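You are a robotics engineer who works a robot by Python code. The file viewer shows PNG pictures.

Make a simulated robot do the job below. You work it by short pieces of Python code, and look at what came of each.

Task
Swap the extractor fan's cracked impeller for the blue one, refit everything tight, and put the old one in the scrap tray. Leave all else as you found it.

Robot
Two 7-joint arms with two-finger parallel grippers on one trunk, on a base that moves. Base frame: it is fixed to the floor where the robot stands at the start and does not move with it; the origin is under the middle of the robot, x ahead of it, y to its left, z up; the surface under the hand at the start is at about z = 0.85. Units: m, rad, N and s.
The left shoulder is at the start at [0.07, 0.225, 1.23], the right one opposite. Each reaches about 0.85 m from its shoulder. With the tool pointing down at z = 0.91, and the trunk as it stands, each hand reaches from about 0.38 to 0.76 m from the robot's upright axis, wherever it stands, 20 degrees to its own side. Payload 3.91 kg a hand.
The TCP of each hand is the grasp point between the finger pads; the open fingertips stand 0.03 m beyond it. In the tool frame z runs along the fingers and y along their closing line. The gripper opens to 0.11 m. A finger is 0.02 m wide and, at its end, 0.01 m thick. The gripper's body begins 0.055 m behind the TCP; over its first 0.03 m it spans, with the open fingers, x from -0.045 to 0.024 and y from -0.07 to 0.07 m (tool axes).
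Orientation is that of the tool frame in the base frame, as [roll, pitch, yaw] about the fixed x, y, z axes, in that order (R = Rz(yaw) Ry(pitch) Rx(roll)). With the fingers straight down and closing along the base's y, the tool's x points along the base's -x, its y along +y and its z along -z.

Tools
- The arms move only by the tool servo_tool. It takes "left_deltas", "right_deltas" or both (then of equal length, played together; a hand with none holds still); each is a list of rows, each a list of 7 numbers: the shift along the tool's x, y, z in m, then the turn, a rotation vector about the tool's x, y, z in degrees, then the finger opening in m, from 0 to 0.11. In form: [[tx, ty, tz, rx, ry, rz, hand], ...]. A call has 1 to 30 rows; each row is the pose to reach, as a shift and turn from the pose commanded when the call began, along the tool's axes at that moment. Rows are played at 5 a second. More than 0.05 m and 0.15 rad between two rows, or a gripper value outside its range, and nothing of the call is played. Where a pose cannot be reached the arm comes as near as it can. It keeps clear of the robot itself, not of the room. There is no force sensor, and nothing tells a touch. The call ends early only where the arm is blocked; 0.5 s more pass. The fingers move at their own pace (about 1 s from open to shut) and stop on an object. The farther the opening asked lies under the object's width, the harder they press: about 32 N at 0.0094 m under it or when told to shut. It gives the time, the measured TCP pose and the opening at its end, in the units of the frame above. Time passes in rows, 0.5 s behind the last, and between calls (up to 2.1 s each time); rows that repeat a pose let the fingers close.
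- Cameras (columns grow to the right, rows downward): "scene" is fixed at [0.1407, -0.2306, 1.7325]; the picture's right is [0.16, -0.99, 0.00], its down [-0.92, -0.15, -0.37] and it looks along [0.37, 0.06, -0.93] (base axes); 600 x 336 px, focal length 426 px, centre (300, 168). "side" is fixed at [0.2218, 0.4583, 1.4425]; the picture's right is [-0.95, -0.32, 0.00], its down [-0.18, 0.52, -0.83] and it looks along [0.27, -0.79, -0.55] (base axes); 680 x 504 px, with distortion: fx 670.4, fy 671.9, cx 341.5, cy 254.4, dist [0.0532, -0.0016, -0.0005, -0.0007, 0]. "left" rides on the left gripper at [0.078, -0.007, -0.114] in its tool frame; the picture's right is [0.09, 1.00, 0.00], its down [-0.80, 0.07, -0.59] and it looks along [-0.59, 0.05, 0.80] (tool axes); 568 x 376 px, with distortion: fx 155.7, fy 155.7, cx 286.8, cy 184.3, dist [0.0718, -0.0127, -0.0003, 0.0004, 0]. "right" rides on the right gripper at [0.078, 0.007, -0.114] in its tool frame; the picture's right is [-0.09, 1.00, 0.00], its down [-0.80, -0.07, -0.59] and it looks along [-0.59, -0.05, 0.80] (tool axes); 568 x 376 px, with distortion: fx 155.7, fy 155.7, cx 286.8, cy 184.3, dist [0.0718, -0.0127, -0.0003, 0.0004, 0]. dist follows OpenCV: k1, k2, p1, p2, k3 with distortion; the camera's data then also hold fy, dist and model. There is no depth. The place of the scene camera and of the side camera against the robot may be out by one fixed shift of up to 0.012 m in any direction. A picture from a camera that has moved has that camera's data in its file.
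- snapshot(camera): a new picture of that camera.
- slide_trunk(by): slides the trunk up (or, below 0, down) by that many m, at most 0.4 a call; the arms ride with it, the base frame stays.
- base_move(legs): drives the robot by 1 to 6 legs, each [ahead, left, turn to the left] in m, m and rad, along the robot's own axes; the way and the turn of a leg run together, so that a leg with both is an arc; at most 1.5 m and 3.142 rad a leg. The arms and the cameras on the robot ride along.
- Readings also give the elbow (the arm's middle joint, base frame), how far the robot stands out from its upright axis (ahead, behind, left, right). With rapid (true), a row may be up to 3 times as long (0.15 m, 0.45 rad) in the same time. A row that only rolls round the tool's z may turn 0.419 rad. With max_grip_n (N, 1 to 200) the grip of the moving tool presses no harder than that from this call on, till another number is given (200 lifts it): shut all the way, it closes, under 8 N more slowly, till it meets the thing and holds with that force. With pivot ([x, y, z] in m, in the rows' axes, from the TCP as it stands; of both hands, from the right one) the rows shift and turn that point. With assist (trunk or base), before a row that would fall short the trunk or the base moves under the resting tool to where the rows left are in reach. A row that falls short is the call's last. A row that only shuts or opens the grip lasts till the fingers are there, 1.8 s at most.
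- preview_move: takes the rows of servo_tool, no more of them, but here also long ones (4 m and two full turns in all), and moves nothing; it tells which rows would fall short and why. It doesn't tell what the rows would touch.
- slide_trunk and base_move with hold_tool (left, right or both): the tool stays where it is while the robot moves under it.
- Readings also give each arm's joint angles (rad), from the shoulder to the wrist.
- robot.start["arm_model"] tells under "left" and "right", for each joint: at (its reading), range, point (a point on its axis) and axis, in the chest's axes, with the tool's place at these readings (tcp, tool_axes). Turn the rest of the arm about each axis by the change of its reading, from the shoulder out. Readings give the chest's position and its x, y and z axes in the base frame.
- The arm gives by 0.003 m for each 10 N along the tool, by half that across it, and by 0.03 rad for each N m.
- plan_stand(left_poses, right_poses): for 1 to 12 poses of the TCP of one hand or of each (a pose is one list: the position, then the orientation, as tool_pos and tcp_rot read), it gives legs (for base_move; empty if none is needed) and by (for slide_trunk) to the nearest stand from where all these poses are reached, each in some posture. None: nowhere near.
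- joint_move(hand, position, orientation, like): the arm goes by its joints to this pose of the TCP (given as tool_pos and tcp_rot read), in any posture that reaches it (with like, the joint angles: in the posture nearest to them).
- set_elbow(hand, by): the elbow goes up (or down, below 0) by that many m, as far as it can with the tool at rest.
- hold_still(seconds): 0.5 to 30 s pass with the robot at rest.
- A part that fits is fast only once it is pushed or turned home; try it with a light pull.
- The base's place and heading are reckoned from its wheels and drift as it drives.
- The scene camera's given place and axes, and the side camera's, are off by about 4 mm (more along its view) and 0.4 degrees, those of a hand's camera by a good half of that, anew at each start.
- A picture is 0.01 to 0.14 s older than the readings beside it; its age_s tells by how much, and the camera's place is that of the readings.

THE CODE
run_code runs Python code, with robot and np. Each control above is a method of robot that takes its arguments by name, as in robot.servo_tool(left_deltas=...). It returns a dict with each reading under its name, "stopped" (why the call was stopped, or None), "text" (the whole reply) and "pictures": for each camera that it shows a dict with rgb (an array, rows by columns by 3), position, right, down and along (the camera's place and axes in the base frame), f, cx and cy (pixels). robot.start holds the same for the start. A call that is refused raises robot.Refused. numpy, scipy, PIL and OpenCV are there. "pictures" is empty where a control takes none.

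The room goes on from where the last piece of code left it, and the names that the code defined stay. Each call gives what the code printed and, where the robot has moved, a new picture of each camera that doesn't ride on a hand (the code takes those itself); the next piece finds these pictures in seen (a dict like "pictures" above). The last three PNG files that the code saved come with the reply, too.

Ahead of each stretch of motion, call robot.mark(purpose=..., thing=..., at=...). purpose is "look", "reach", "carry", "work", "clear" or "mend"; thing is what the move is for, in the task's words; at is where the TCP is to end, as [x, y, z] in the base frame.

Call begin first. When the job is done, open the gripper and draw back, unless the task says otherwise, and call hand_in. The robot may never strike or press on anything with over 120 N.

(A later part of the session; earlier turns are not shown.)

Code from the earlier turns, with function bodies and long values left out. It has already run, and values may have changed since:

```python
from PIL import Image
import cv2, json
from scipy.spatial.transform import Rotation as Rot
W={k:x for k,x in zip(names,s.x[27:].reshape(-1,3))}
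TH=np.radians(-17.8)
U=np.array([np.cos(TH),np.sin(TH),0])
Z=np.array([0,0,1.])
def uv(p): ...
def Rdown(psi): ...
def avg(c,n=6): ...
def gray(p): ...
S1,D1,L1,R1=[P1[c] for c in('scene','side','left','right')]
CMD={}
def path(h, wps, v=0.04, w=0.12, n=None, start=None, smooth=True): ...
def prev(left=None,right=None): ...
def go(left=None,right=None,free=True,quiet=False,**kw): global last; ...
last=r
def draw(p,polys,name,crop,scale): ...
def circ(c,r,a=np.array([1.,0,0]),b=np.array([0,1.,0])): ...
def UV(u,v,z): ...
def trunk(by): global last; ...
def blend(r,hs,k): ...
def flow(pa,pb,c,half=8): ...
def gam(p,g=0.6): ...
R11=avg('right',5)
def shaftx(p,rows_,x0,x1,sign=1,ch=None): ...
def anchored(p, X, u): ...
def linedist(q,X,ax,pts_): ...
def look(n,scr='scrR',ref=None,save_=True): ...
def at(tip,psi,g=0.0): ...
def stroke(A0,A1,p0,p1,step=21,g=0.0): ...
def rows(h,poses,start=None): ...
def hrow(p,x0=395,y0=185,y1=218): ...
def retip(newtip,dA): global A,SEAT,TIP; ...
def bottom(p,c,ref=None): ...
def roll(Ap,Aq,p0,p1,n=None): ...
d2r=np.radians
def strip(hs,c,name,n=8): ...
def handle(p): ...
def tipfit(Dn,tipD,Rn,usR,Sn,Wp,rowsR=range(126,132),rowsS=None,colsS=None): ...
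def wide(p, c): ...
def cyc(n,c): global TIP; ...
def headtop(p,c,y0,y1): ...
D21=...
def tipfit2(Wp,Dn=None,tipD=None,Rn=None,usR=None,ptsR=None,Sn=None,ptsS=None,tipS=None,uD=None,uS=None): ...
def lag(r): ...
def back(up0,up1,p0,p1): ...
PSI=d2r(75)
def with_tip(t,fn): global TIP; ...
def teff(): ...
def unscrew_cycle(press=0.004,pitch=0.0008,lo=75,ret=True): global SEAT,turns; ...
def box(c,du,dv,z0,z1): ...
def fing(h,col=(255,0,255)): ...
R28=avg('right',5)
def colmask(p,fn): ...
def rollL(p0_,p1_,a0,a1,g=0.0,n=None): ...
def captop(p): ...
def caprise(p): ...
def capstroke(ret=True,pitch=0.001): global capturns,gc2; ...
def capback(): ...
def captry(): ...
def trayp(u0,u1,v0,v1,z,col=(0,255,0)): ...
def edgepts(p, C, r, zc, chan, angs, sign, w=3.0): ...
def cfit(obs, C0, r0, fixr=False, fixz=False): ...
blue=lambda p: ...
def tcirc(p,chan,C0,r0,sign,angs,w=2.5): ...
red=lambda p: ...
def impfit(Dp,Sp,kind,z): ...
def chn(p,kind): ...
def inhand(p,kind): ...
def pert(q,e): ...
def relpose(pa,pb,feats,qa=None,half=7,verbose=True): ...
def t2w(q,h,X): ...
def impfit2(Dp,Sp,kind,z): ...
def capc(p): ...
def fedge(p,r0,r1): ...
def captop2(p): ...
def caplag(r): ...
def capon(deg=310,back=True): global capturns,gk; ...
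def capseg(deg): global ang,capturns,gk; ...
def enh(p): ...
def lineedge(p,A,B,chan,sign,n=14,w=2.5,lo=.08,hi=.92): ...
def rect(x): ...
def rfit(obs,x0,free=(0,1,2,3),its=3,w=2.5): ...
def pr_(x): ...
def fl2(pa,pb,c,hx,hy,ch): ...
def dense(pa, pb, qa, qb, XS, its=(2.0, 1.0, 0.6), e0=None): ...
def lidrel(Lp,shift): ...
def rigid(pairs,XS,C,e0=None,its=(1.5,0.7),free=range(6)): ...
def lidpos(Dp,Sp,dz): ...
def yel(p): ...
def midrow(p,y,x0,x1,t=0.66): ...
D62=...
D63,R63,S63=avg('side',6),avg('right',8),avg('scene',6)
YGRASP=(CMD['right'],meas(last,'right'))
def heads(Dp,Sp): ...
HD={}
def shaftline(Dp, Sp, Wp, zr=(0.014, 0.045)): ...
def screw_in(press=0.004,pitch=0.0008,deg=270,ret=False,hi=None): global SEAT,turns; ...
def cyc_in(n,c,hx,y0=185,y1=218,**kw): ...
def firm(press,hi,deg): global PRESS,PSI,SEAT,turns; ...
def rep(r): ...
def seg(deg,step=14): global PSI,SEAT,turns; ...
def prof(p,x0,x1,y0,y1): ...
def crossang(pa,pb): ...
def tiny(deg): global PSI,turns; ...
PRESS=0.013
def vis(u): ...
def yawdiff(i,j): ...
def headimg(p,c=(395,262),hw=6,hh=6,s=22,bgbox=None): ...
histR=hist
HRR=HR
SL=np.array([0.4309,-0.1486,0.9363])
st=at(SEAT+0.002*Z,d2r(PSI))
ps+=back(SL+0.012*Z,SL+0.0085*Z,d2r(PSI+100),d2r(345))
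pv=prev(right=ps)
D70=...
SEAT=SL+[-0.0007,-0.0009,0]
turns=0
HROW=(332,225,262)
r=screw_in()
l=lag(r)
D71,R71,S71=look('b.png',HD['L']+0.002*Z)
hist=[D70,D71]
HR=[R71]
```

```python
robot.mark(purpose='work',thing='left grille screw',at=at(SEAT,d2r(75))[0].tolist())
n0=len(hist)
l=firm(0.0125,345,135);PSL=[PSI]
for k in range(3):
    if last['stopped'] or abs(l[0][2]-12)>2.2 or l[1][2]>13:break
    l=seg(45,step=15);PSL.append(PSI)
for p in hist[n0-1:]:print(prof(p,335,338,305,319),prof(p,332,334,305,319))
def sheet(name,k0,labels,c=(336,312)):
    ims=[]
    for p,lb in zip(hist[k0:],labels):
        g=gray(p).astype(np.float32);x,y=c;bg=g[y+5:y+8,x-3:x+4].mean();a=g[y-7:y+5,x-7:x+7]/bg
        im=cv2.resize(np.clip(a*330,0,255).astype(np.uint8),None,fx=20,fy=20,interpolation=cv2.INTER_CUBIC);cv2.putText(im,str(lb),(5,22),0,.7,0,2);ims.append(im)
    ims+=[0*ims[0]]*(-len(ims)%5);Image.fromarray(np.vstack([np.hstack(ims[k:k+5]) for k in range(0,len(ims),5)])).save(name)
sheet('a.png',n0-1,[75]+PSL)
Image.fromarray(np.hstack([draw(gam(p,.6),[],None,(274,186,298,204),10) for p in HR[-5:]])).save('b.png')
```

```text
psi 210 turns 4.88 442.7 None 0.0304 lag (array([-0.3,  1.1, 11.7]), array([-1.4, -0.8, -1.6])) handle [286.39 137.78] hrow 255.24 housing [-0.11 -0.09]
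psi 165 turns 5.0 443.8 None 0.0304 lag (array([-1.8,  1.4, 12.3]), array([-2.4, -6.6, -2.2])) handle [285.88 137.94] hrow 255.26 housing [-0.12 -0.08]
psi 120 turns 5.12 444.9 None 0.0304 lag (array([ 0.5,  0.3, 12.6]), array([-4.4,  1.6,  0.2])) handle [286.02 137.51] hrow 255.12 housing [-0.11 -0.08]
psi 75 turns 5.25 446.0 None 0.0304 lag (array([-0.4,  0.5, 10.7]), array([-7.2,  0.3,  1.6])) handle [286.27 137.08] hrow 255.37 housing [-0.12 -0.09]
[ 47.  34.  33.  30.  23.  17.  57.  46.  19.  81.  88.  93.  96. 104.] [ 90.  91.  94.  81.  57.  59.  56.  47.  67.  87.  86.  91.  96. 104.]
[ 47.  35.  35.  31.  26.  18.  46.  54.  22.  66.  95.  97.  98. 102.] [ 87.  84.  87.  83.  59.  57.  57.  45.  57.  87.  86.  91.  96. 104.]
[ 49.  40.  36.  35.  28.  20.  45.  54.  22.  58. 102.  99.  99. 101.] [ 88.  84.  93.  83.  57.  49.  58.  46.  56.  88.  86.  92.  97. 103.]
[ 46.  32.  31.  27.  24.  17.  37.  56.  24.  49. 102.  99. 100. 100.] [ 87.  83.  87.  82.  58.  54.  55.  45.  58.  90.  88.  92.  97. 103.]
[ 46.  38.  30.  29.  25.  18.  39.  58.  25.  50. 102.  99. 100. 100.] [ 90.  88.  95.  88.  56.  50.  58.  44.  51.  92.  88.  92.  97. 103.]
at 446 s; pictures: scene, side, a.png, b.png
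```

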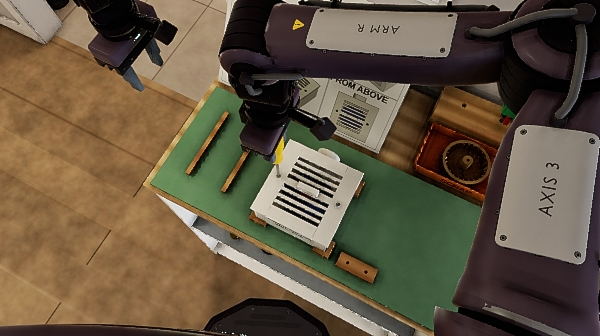

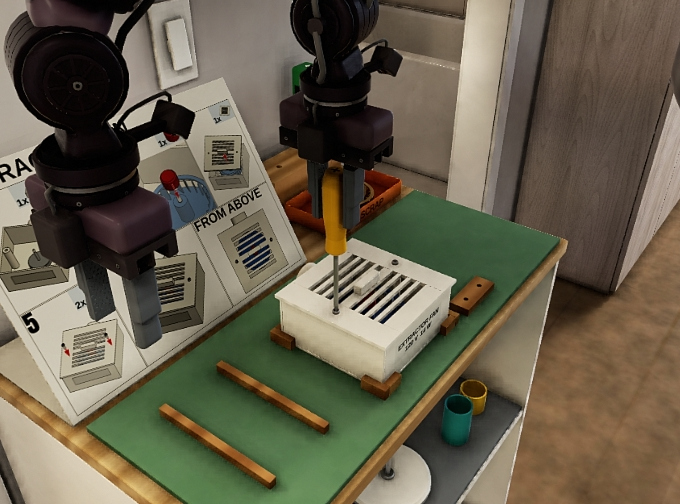

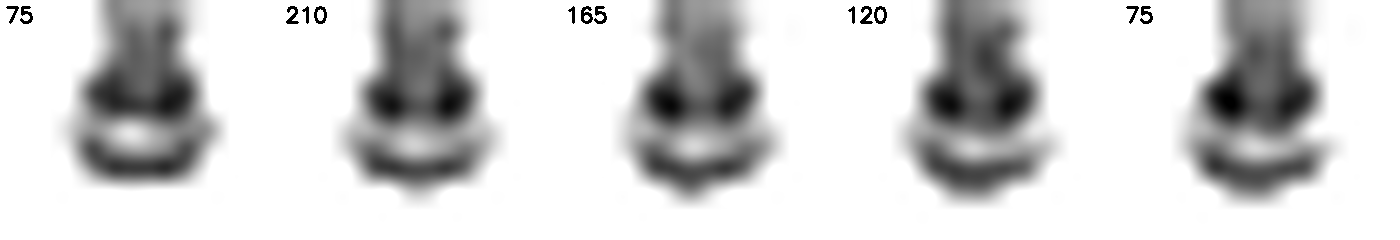

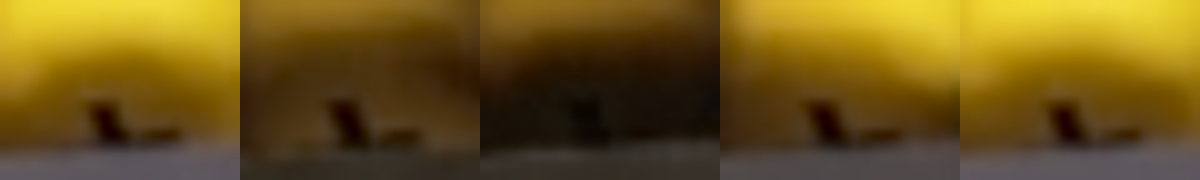

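```python
l=seg(40,step=13);PSL.append(PSI)
for p in hist[n0+1:]:print(prof(p,335,338,305,319),prof(p,332,334,305,319),prof(p,338,341,308,319))
sheet('a.png',n0,PSL)
print('YGRASP',YGRASP)
```

```text
psi 35 turns 5.36 447.1 None 0.0304 lag (array([-0.5,  1.1, 10.6]), array([-6.5, -2.1, -1.3])) handle [286.8  136.92] hrow 255.78 housing [-0.1  -0.09]
[ 49.  40.  36.  35.  28.  20.  45.  54.  22.  58. 102.  99.  99. 101.] [ 88.  84.  93.  83.  57.  49.  58.  46.  56.  88.  86.  92.  97. 103.] [ 76.  64.  72.  69.  61.  76.  99.  94.  96.  99. 101.]
[ 46.  32.  31.  27.  24.  17.  37.  56.  24.  49. 102.  99. 100. 100.] [ 87.  83.  87.  82.  58.  54.  55.  45.  58.  90.  88.  92.  97. 103.] [ 74.  67.  76.  77.  68.  75.  98.  95.  97.  99. 101.]
[ 46.  38.  30.  29.  25.  18.  39.  58.  25.  50. 102.  99. 100. 100.] [ 90.  88.  95.  88.  56.  50.  58.  44.  51.  92.  88.  92.  97. 103.] [ 75.  66.  73.  80.  67.  73.  98.  94.  96.  99. 101.]
[ 43.  40.  33.  31.  27.  15.  33.  60.  28.  38. 104.  99. 100. 100.] [ 89.  85.  88.  83.  56.  52.  57.  47.  52.  92.  88.  92.  97. 103.] [ 76.  71.  76.  80.  66.  67. 100.  95.  97.  99. 101.]
YGRASP ((array([ 0.6589, -0.5164,  1.0174]), array([[-0.9518,  0.3058,  0.0223],
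       [ 0.3055,  0.9521, -0.0156],
       [-0.026 , -0.008 , -0.9996]])), (array([ 0.6628, -0.5179,  1.0166]), array([[-0.9516,  0.3068,  0.0202],
       [ 0.3065,  0.9517, -0.0155],
       [-0.024 , -0.0086, -0.9997]])))
at 447 s; pictures: scene, side, a.png
```

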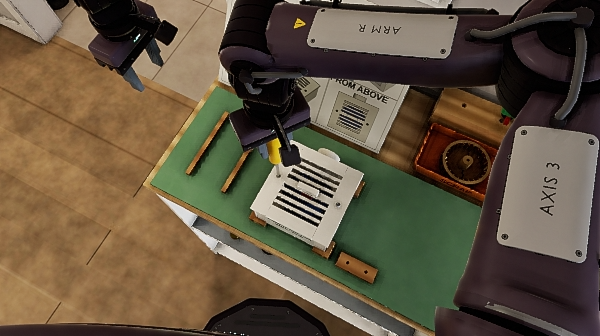

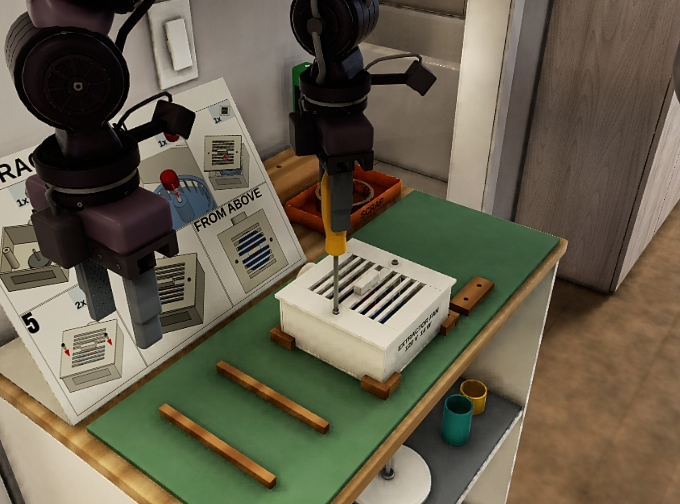

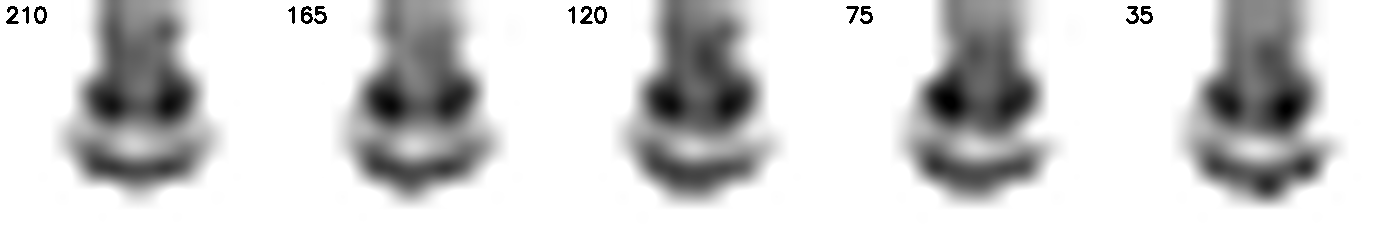

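```python
def firm2(press,hi,deg):
    global SEAT,turns,PSI,PRESS
    lo=PSI;up=SEAT+0.0075*Z
    ps=[at(SEAT-0.004*Z,d2r(lo)),at(up-0.0035*Z,d2r(lo)),at(up,d2r(lo))]+back(up,up,d2r(lo),d2r(hi))
    ps+=[at(SEAT+d*Z,d2r(hi)) for d in(0.003,-0.002,-0.007,-0.011,-press,-press)]
    ps+=stroke(SEAT-press*Z,SEAT-press*Z,d2r(hi),d2r(hi-deg),step=15)
    r=go(right=ps,free=False,quiet=True);PSI=hi-deg;PRESS=press;turns+=deg/360;SEAT=SEAT-0.0008*deg/360*Z;return rep(r)
l=firm2(0.0135,215,50);PSL.append(PSI)
l=seg(45,step=15);PSL.append(PSI)
for p in hist[n0+1:]:print(prof(p,335,338,305,319),prof(p,332,334,305,319),prof(p,338,341,308,319))
sheet('a.png',n0,PSL)
```

```text
psi 165 turns 5.5 452.1 None 0.0304 lag (array([-0.9,  1.1, 12.5]), array([-4.7,  0.2,  4.8])) handle [286.15 137.87] hrow 255.55 housing [-0.12 -0.1 ]
psi 120 turns 5.62 453.3 None 0.0304 lag (array([-1. ,  0.7, 12.7]), array([-6.9, -2.1, -1.8])) handle [286.17 137.43] hrow 255.48 housing [-0.1  -0.08]
[ 49.  40.  36.  35.  28.  20.  45.  54.  22.  58. 102.  99.  99. 101.] [ 88.  84.  93.  83.  57.  49.  58.  46.  56.  88.  86.  92.  97. 103.] [ 76.  64.  72.  69.  61.  76.  99.  94.  96.  99. 101.]
[ 46.  32.  31.  27.  24.  17.  37.  56.  24.  49. 102.  99. 100. 100.] [ 87.  83.  87.  82.  58.  54.  55.  45.  58.  90.  88.  92.  97. 103.] [ 74.  67.  76.  77.  68.  75.  98.  95.  97.  99. 101.]
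[ 46.  38.  30.  29.  25.  18.  39.  58.  25.  50. 102.  99. 100. 100.] [ 90.  88.  95.  88.  56.  50.  58.  44.  51.  92.  88.  92.  97. 103.] [ 75.  66.  73.  80.  67.  73.  98.  94.  96.  99. 101.]
[ 43.  40.  33.  31.  27.  15.  33.  60.  28.  38. 104.  99. 100. 100.] [ 89.  85.  88.  83.  56.  52.  57.  47.  52.  92.  88.  92.  97. 103.] [ 76.  71.  76.  80.  66.  67. 100.  95.  97.  99. 101.]
[ 48.  44.  37.  37.  28.  19.  33.  60.  27.  31. 104.  99.  99. 101.] [ 86.  86.  91.  84.  57.  55.  58.  47.  53.  93.  88.  92.  97. 103.] [ 75.  69.  70.  77.  67.  68.  99.  95.  96.  99. 101.]
[ 45.  41.  33.  34.  25.  16.  33.  60.  28.  31. 103.  99. 100. 100.] [ 87.  84.  86.  84.  53.  52.  58.  46.  53.  93.  88.  92.  97. 103.] [ 76.  72.  74.  77.  67.  69. 100.  95.  97.  99. 101.]
at 453 s; pictures: scene, side, a.png
```

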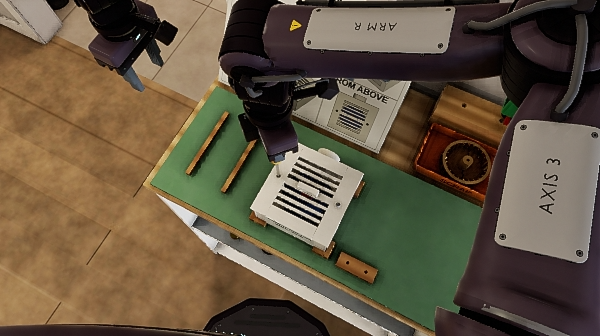

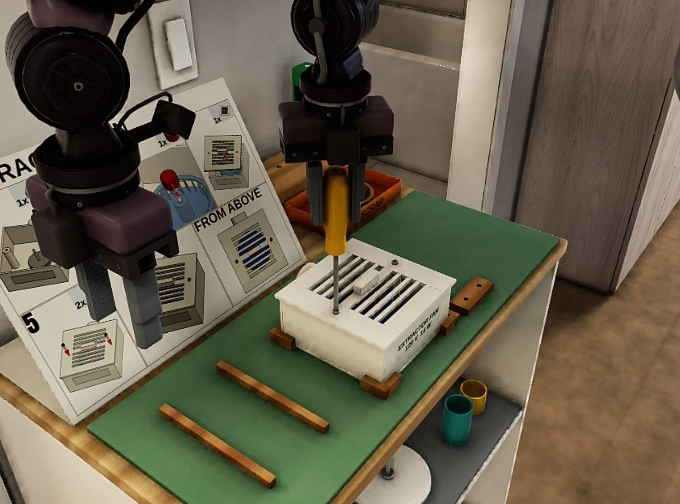

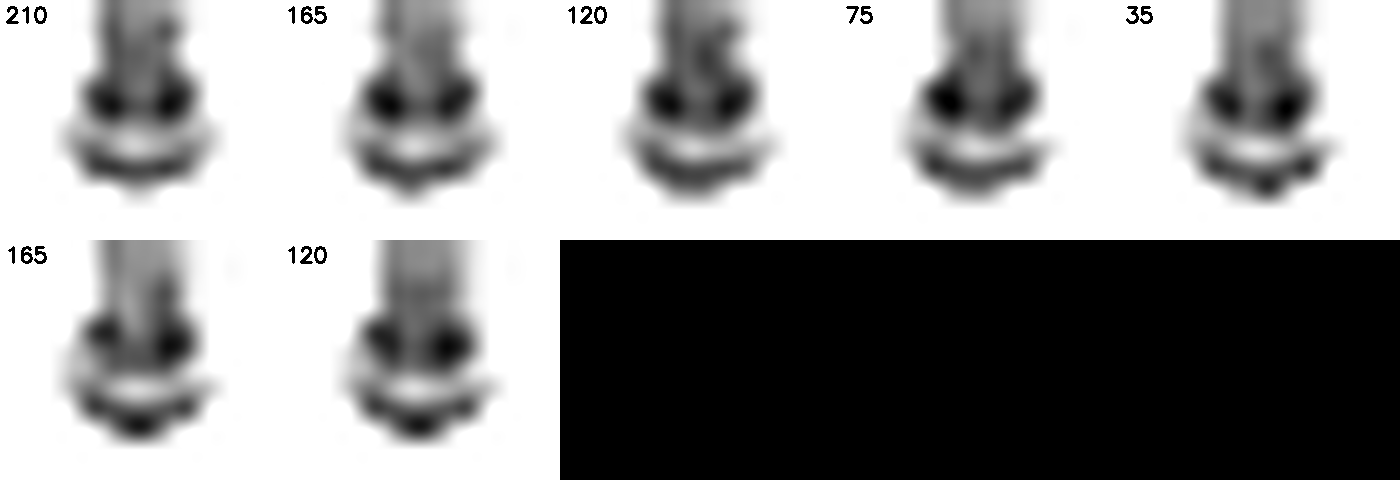

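```python
l=seg(45,step=15);PSL.append(PSI)
for p in hist[n0+3:]:print(prof(p,335,338,305,319),prof(p,332,334,305,319),prof(p,338,341,308,319))
sheet('a.png',n0,PSL)
Image.fromarray(np.hstack([draw(gam(p,.6),[],None,(274,186,298,204),10) for p in [HRR[0]]+HR[-5:]])).save('b.png')
for p in(histR[-1],D70,hist[-1]):print('right',prof(p,394,397,256,269),prof(p,391,393,256,269))
```

```text
psi 75 turns 5.75 454.4 None 0.0304 lag (array([-1.6,  1.2, 12.7]), array([-6.3, -4.1,  5.6])) handle [286.27 136.8 ] hrow 255.72 housing [-0.12 -0.07]
[ 46.  38.  30.  29.  25.  18.  39.  58.  25.  50. 102.  99. 100. 100.] [ 90.  88.  95.  88.  56.  50.  58.  44.  51.  92.  88.  92.  97. 103.] [ 75.  66.  73.  80.  67.  73.  98.  94.  96.  99. 101.]
[ 43.  40.  33.  31.  27.  15.  33.  60.  28.  38. 104.  99. 100. 100.] [ 89.  85.  88.  83.  56.  52.  57.  47.  52.  92.  88.  92.  97. 103.] [ 76.  71.  76.  80.  66.  67. 100.  95.  97.  99. 101.]
[ 48.  44.  37.  37.  28.  19.  33.  60.  27.  31. 104.  99.  99. 101.] [ 86.  86.  91.  84.  57.  55.  58.  47.  53.  93.  88.  92.  97. 103.] [ 75.  69.  70.  77.  67.  68.  99.  95.  96.  99. 101.]
[ 45.  41.  33.  34.  25.  16.  33.  60.  28.  31. 103.  99. 100. 100.] [ 87.  84.  86.  84.  53.  52.  58.  46.  53.  93.  88.  92.  97. 103.] [ 76.  72.  74.  77.  67.  69. 100.  95.  97.  99. 101.]
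[ 46.  44.  33.  33.  27.  16.  33.  58.  26.  31. 104.  99. 100. 100.] [ 87.  87.  91.  84.  57.  53.  58.  47.  53.  91.  88.  92.  97. 103.] [ 77.  70.  72.  76.  66.  68.  99.  95.  96.  99. 101.]
right [ 55.  49.  34.  37.  26.  21.  35.  35.  14.  80.  97.  99. 101.] [ 92.  90.  89.  93.  72.  60.  50.  42.  71.  91.  90.  97. 103.]
right [103.  98. 100.  74.  22.  21.  43.  34.  12.  81.  99.  98. 102.] [101. 101. 103. 105.  84.  69.  53.  46.  78.  96.  91.  98. 102.]
right [103.  98. 101.  73.  18.  19.  43.  37.  14.  85. 100.  99. 101.] [100. 100. 101. 104.  82.  56.  52.  44.  68.  95.  91.  97. 103.]
at 454 s; pictures: scene, side, a.png, b.png
```

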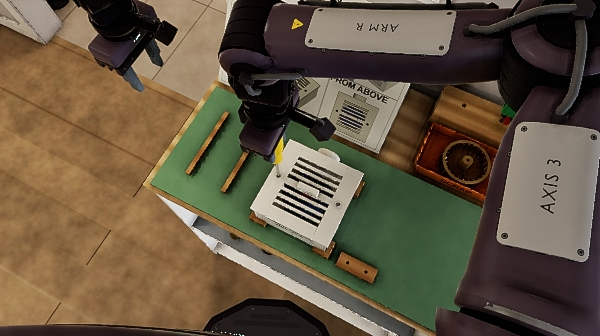

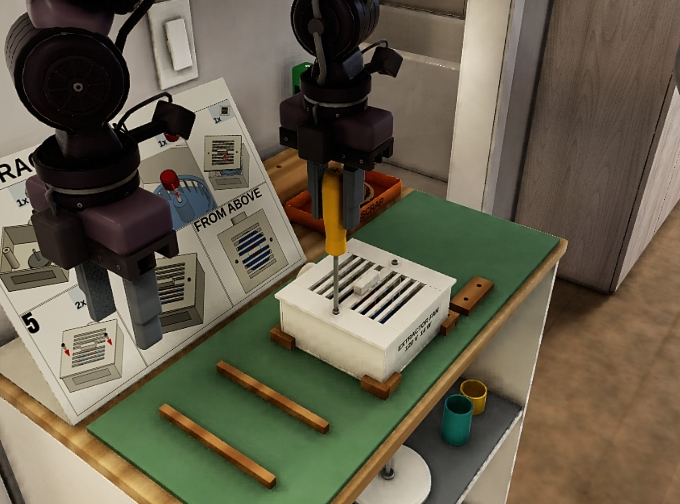

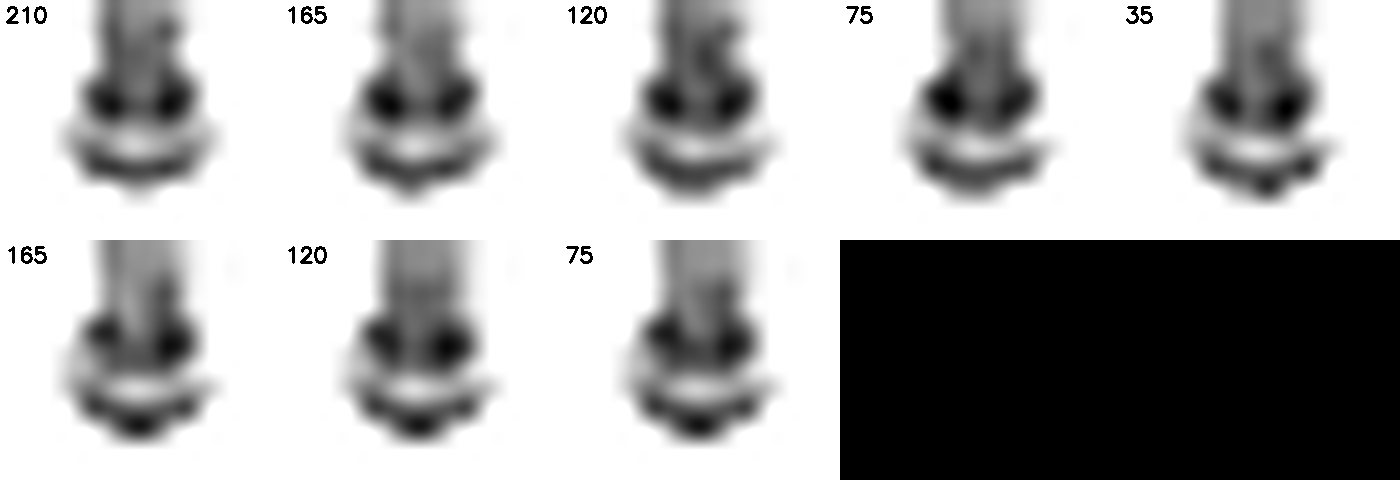

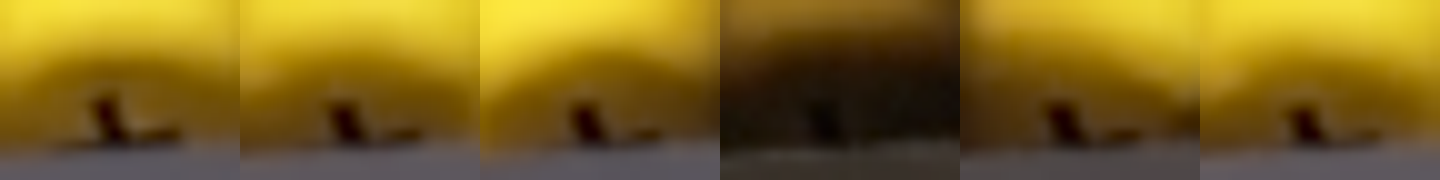

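```python
histL=hist;HRL=HR
Ry2=Rot.from_rotvec(UV(0.0,-0.014,0)).as_matrix()@Rdown(TH)
TIP=np.array([0.0002,0.0,0.164])
HT=W['yhole']*[1,1,0]+[-0.0035,0.0005,0.928]
YP=HT-Ry2@TIP;print(YP)
robot.mark(purpose='carry',thing='screwdriver',at=(YP-0.074*Z).tolist())
ps=[at(SEAT-0.005*Z,d2r(PSI)),at(SEAT+0.002*Z,d2r(PSI))];st=ps[-1]
way=[at(SEAT+0.028*Z,d2r(PSI-10)),(np.array([0.455,-0.27,1.132]),Rdown(d2r(38)),0.0),(np.array([0.55,-0.44,1.125]),Rdown(d2r(-5)),0.0),(YP-0.03*U+0.018*Z,Ry2,0.0),(YP+0.004*Z,Ry2,0.0)]
ps+=path('right',way,v=0.032,w=0.135,start=st[:2])+[(YP,Ry2,0.0)];print(len(ps))
print([uv(p).round(3).tolist() for p,_,_ in ps])
pv=prev(right=ps)
if 'every row is in reach' in pv['text']:
    r=go(right=ps,free=False)
    D75,R75,S75=look('b.png',W['yhole'])
    Image.fromarray(np.hstack([draw(gam(p,.8),[],None,(266,105,306,150),14) for p in(R75,R28,R11)])).save('a.png')
```

```text
[ 0.6606 -0.5179  1.092 ]
21
[[0.455, -0.011, 1.091], [0.455, -0.011, 1.098], [0.455, -0.011, 1.108], [0.458, -0.015, 1.124], [0.473, -0.041, 1.126], [0.487, -0.068, 1.128], [0.502, -0.094, 1.13], [0.517, -0.119, 1.132], [0.539, -0.14, 1.131], [0.561, -0.16, 1.13], [0.583, -0.181, 1.129], [0.605, -0.201, 1.128], [0.627, -0.222, 1.127], [0.649, -0.242, 1.125], [0.675, -0.257, 1.123], [0.702, -0.269, 1.118], [0.73, -0.28, 1.114], [0.757, -0.291, 1.11], [0.778, -0.291, 1.1], [0.787, -0.291, 1.096], [0.787, -0.291, 1.092]]
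every row is in reach
right err mm [-1.2 -0.7 -0.9] rot mrad [-1.5  0.5  0.1]
right [ 0.6594 -0.5186  1.0911] psi -17.8 z [ 0.0128 -0.0058 -0.9999] open 0.0303 q [ 1.63  0.55 -2.21  0.58 -1.24  0.52  2.11]
t 459.7 chest [-0.0035, -0.1527, 1.4124]
side crop0 [264 148] scale 16.0
right crop0 [278 115] scale 24.0
scene crop0 [454  95] scale 24.0
at 460 s; pictures: scene, side, b.png, a.png
```

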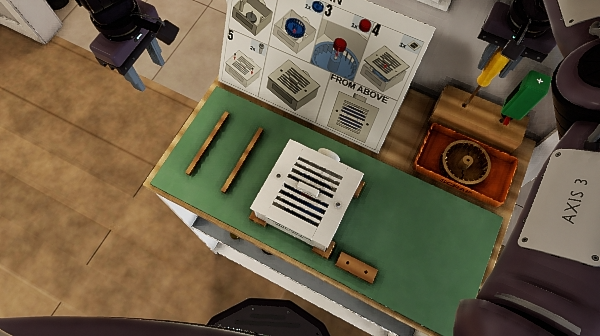

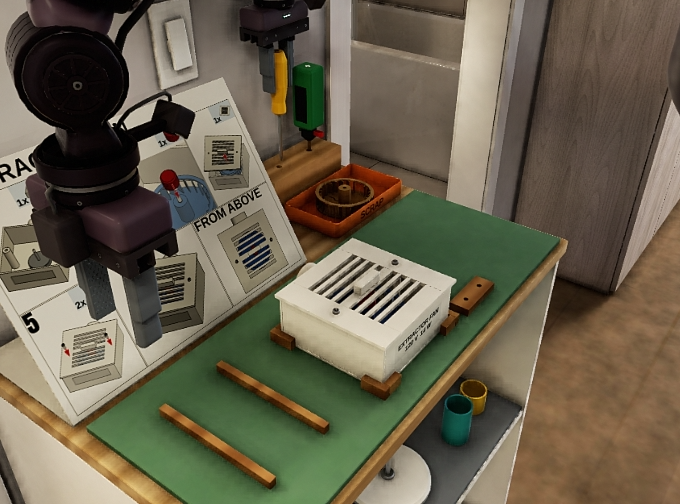

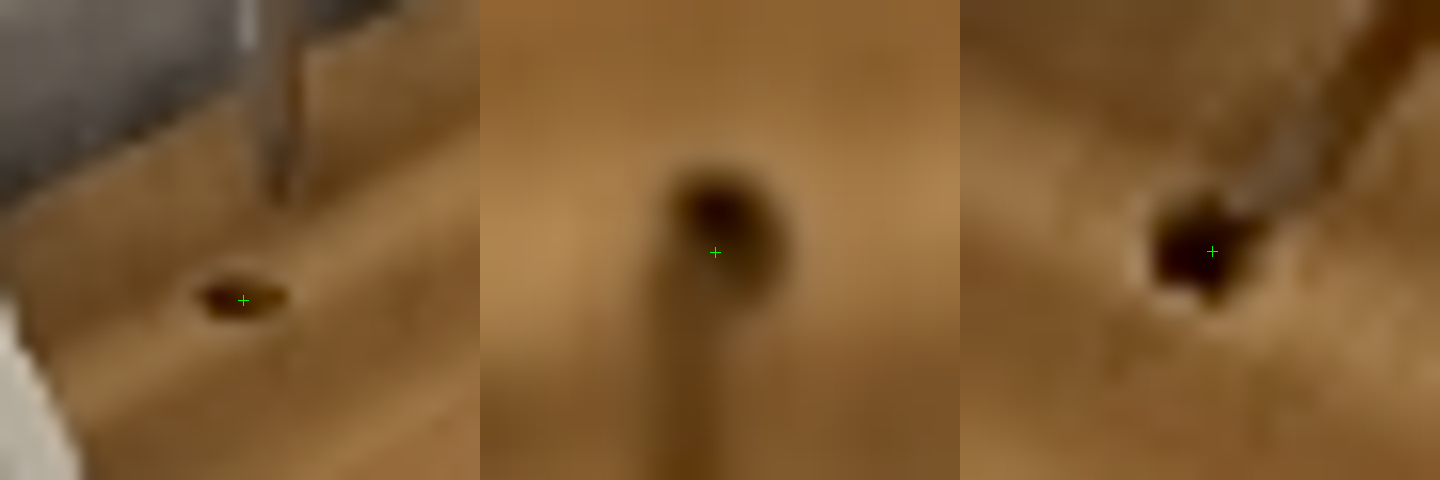

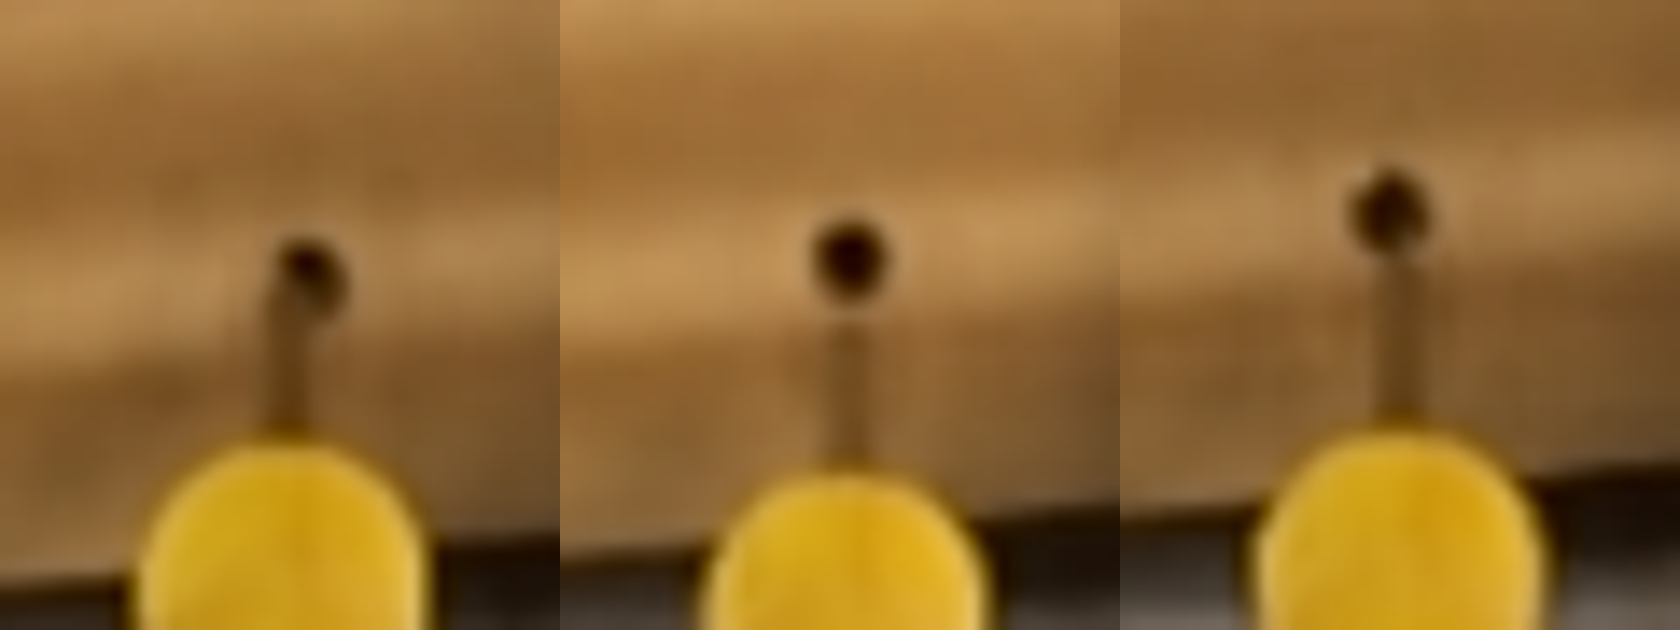

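```python
X=tipfit2(W['yhole'],Dn=D75,tipD=np.array([281.7,161.0]),Rn=R75,usR=np.array([288.3,125.0]),ptsR=[(286.45,130),(286.45,134)],Sn=S75,tipS=np.array([465.8,103.6]),uD=np.array([279.15,166.7]),uS=np.array([464.15,105.4]))
print(uv(X-W['yhole'])*1000)
```

```text
[-0.4 -0.3  0.3  0.2  1.7  2.2] [ 0.6614 -0.5205  0.9282] rel mm [-4.73 -1.4  11.37]
in tool (meas) [-0.0002 -0.0009  0.1629] (cmd) [ 0.0008 -0.0022  0.1638] tip px [286.5336 124.7492]
[-4.0729 -2.7789 11.3707]
at 460 s; pictures: none, as the robot has not moved
```

```python
YP2=YP+UV(0.0034,0.0029,0);dn=Ry2[:,2]
ps=[(YP+UV(0.0022,0.002,0)+0.001*dn,Ry2,0.0)]+[(YP2+d*dn,Ry2,0.0) for d in(0.003,0.007,0.012,0.018,0.023)]
r=go(right=ps,free=False)
D76,R76,S76=look('b.png',W['yhole'])
Image.fromarray(np.hstack([draw(gam(p,.8),[],None,(236,100,336,210),6) for p in(R76,R75)])).save('a.png')
```

```text
right err mm [-0.1 -0.8 -1.9] rot mrad [-3.5  4.3  1. ]
right [ 0.6649 -0.5171  1.0671] psi -17.7 z [ 0.0091 -0.0077 -0.9999] open 0.0303 q [ 1.55  0.47 -2.26  0.44 -1.2   0.6   2.1 ]
t 461.4 chest [-0.003, -0.1523, 1.4124]
side crop0 [264 148] scale 16.0
right crop0 [276 118] scale 24.0
scene crop0 [454  95] scale 24.0
at 461 s; pictures: scene, side, b.png, a.png
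```

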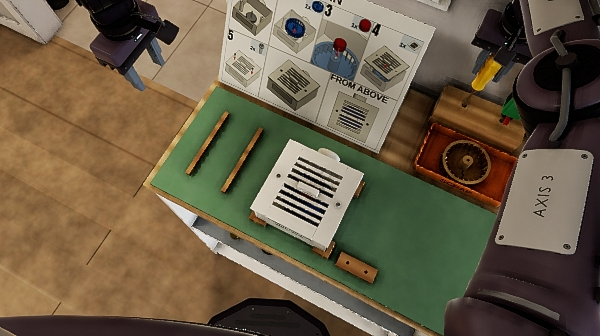

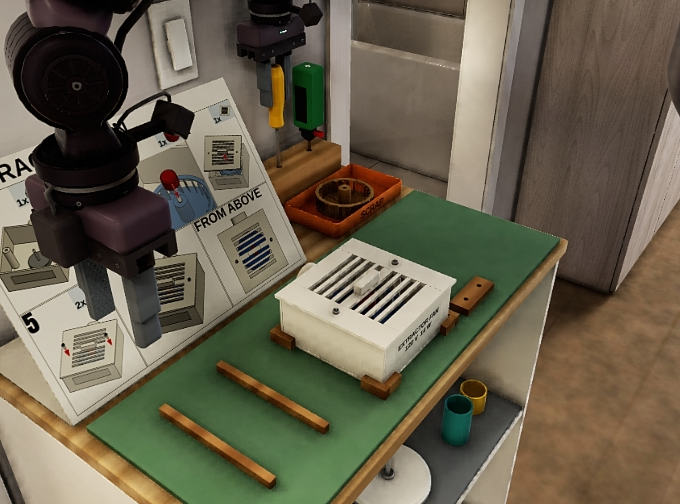

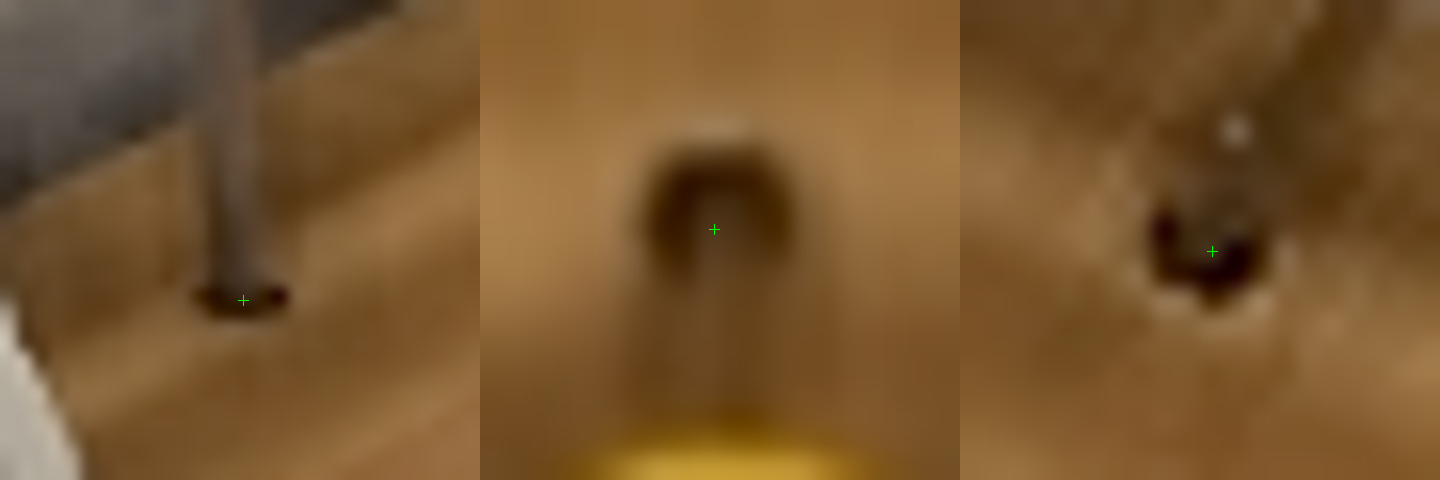

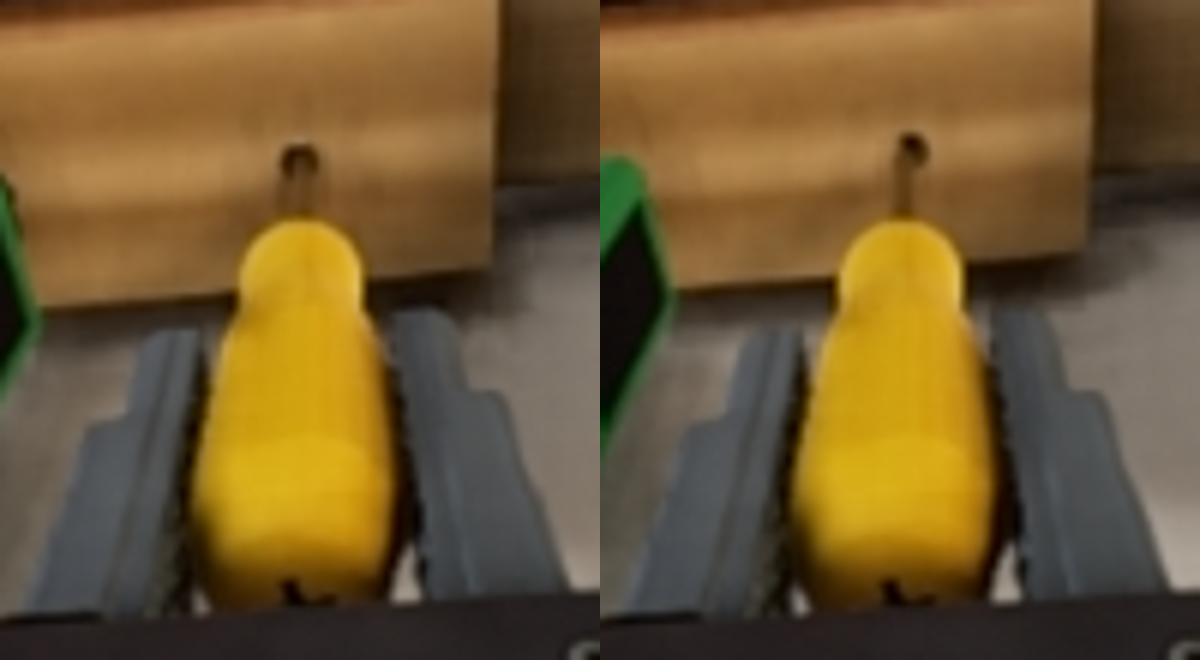

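```python
p0=CMD['right'][0];YE=np.r_[(p0-0.0012*U)[:2],1.0175]
ps=path('right',[(YE+0.004*Z,Ry2,0.0)],v=0.014)+[(YE+0.001*Z,Ry2,0.0),(YE,Ry2,0.0)]
r=go(right=ps,free=False)
D77,R77=avg('side',6),avg('right',6)
Image.fromarray(np.hstack([draw(gam(p,.8),[],None,(235,45,335,175),6) for p in(D77,D63)])).save('b.png')
Image.fromarray(np.hstack([draw(gam(p,.8),[],None,(236,100,336,210),6) for p in(R77,R63)])).save('a.png')
print(flow(D63,D77,(279,152),6),flow(D1,D77,(279,152),6))
```

```text
right err mm [-0.4 -1.1 -2.5] rot mrad [-3.4  1.1  2. ]
right [ 0.6635 -0.517   1.015 ] psi -17.7 z [ 0.0122 -0.0077 -0.9999] open 0.0303 q [ 1.42  0.39 -2.33  0.31 -1.07  0.69  2.15]
t 463.0 chest [-0.0029, -0.1517, 1.4103]
(array([-0.56, -0.41], dtype=float32), 0.969) (array([ 1.04, -0.13], dtype=float32), 0.989)
at 463 s; pictures: scene, side, b.png, a.png
```

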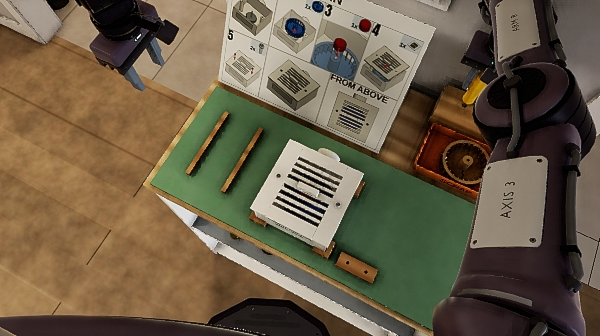

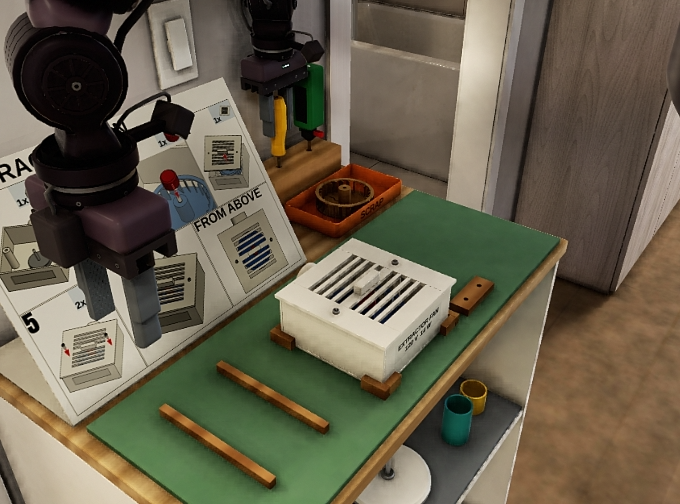

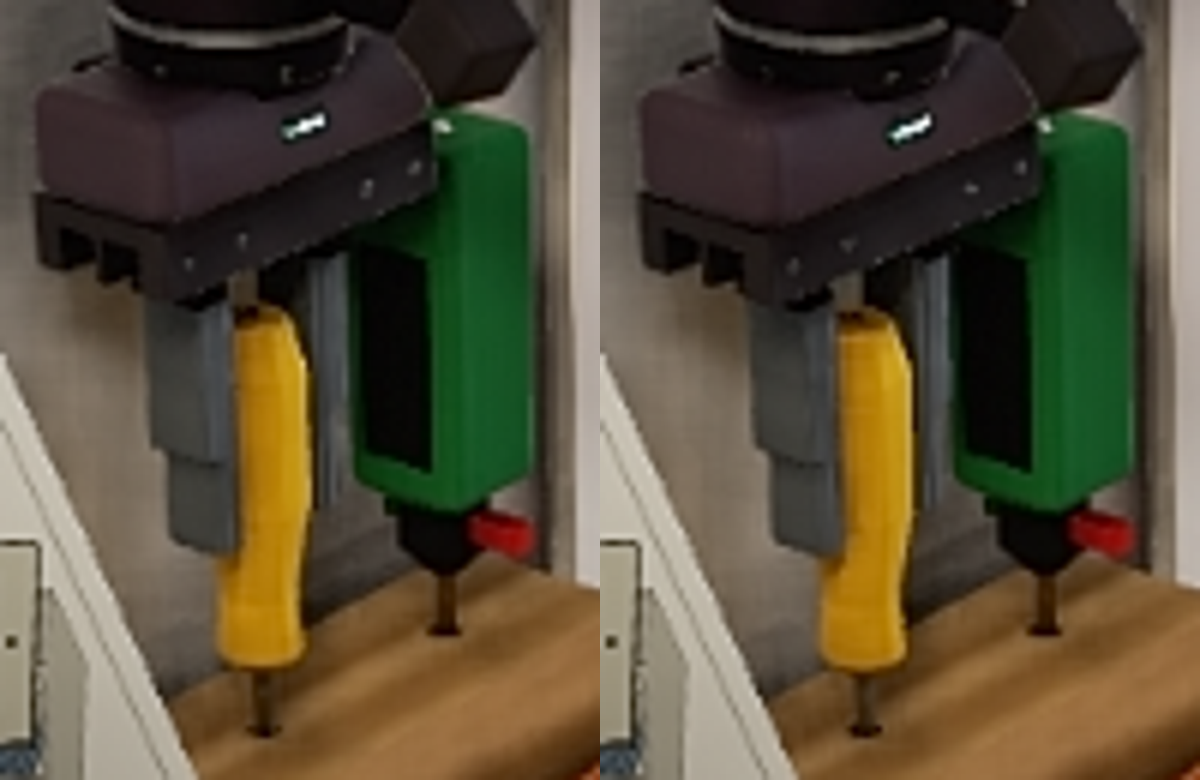

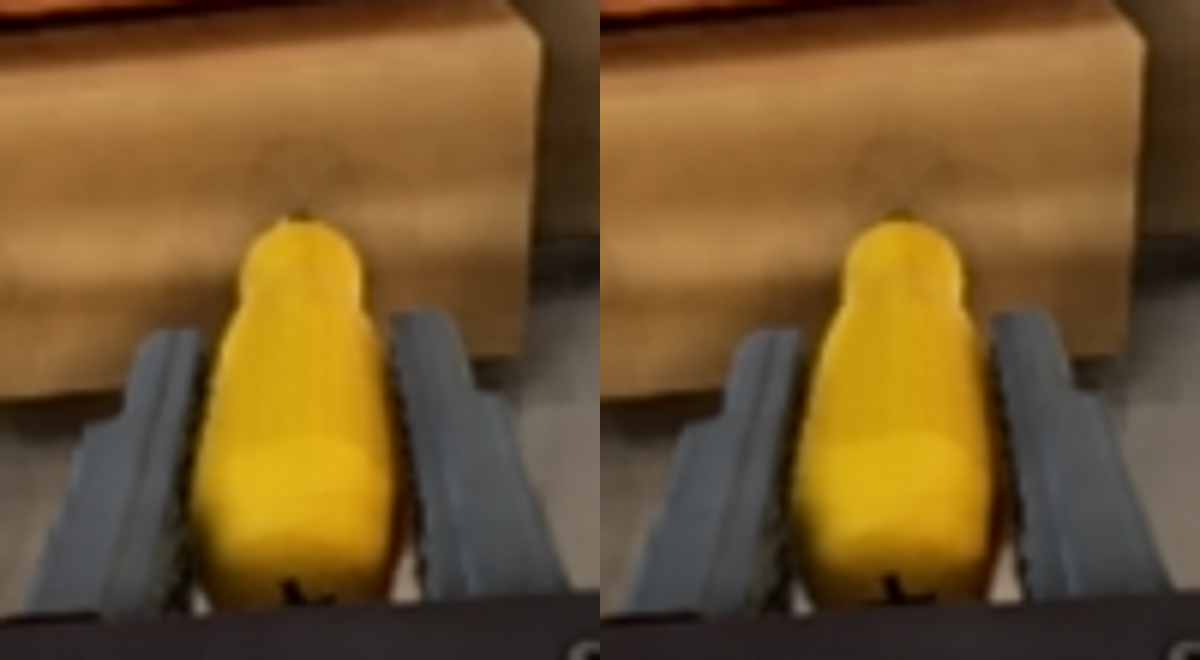

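```python
RF=np.array([0.46,-0.47,1.14])
robot.mark(purpose='clear',thing='screwdriver',at=RF.tolist())
go(right=[(YE,Ry2,0.05)],free=False,quiet=True)
ps=[(YE+0.008*Z,Ry2,0.05)]+path('right',[(YE+0.075*Z-0.004*U,Ry2,0.05),(YE+0.105*Z-0.06*U,Rdown(TH),0.055),(RF,Rdown(TH),0.06)],v=0.032,start=(YE+0.008*Z,Ry2));ps=[(p,R,max(g,0.05)) for p,R,g in ps]
r=go(right=ps,free=False)
DF,SF,RFp,LF=avg('side',12),avg('scene',12),avg('right',6),avg('left',6)
Image.fromarray(np.vstack([np.array(Image.fromarray(gam(p,.8)['rgb']).crop((60,40,600,504)).resize((1080,928),Image.LANCZOS)) for p in(DF,D1)])).save('a.png')
Image.fromarray(np.vstack([np.array(Image.fromarray(gam(p,.8)['rgb']).crop((130,0,570,336)).resize((1100,840),Image.LANCZOS)) for p in(SF,S1)])).save('b.png')
Image.fromarray(np.vstack([np.hstack([draw(gam(p,.8),[],None,(c_[0]-12,c_[1]-12,c_[0]+12,c_[1]+12),16) for c_ in((336,311),(395,262))]+[draw(gam(p,.8),[],None,(270,230,462,384),384/154)]) for p in(DF,D1)])).save('c.png')
for n,c_ in(('green',(308,90)),('red switch',(320,134)),('tray',(290,205)),('block',(472,294)),('rail',(222,368)),('card',(225,110)),('light switch',(176,50)),('cups',(462,410)),('housing',(420,328))):print(n,flow(D1,DF,c_,8))
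```

```text
right err mm [ 0.4 -1.6 -1.6] rot mrad [-0.3  1.1  1.1]
right [ 0.4604 -0.4716  1.1384] psi -17.7 z [-0.0011 -0.0003 -1.    ] open 0.0594 q [ 1.95  1.25 -2.04  1.87 -1.42  0.08  2.59]
t 468.6 chest [-0.0046, -0.1526, 1.413]
green (array([-0.03,  0.01], dtype=float32), 0.997)
red switch (array([0.02, 0.02], dtype=float32), 0.998)
tray (array([0.02, 0.07], dtype=float32), 0.983)
block (array([-0.26,  0.19], dtype=float32), 0.988)
rail (array([-0.39,  0.23], dtype=float32), 0.985)
card (array([-0.  ,  0.03], dtype=float32), 0.999)
light switch (array([-0.04,  0.03], dtype=float32), 0.998)
cups (array([ 0.02, -0.06], dtype=float32), 0.999)
housing (array([-0.79,  0.57], dtype=float32), 0.921)
at 469 s; pictures: scene, side, a.png, b.png, c.png
```

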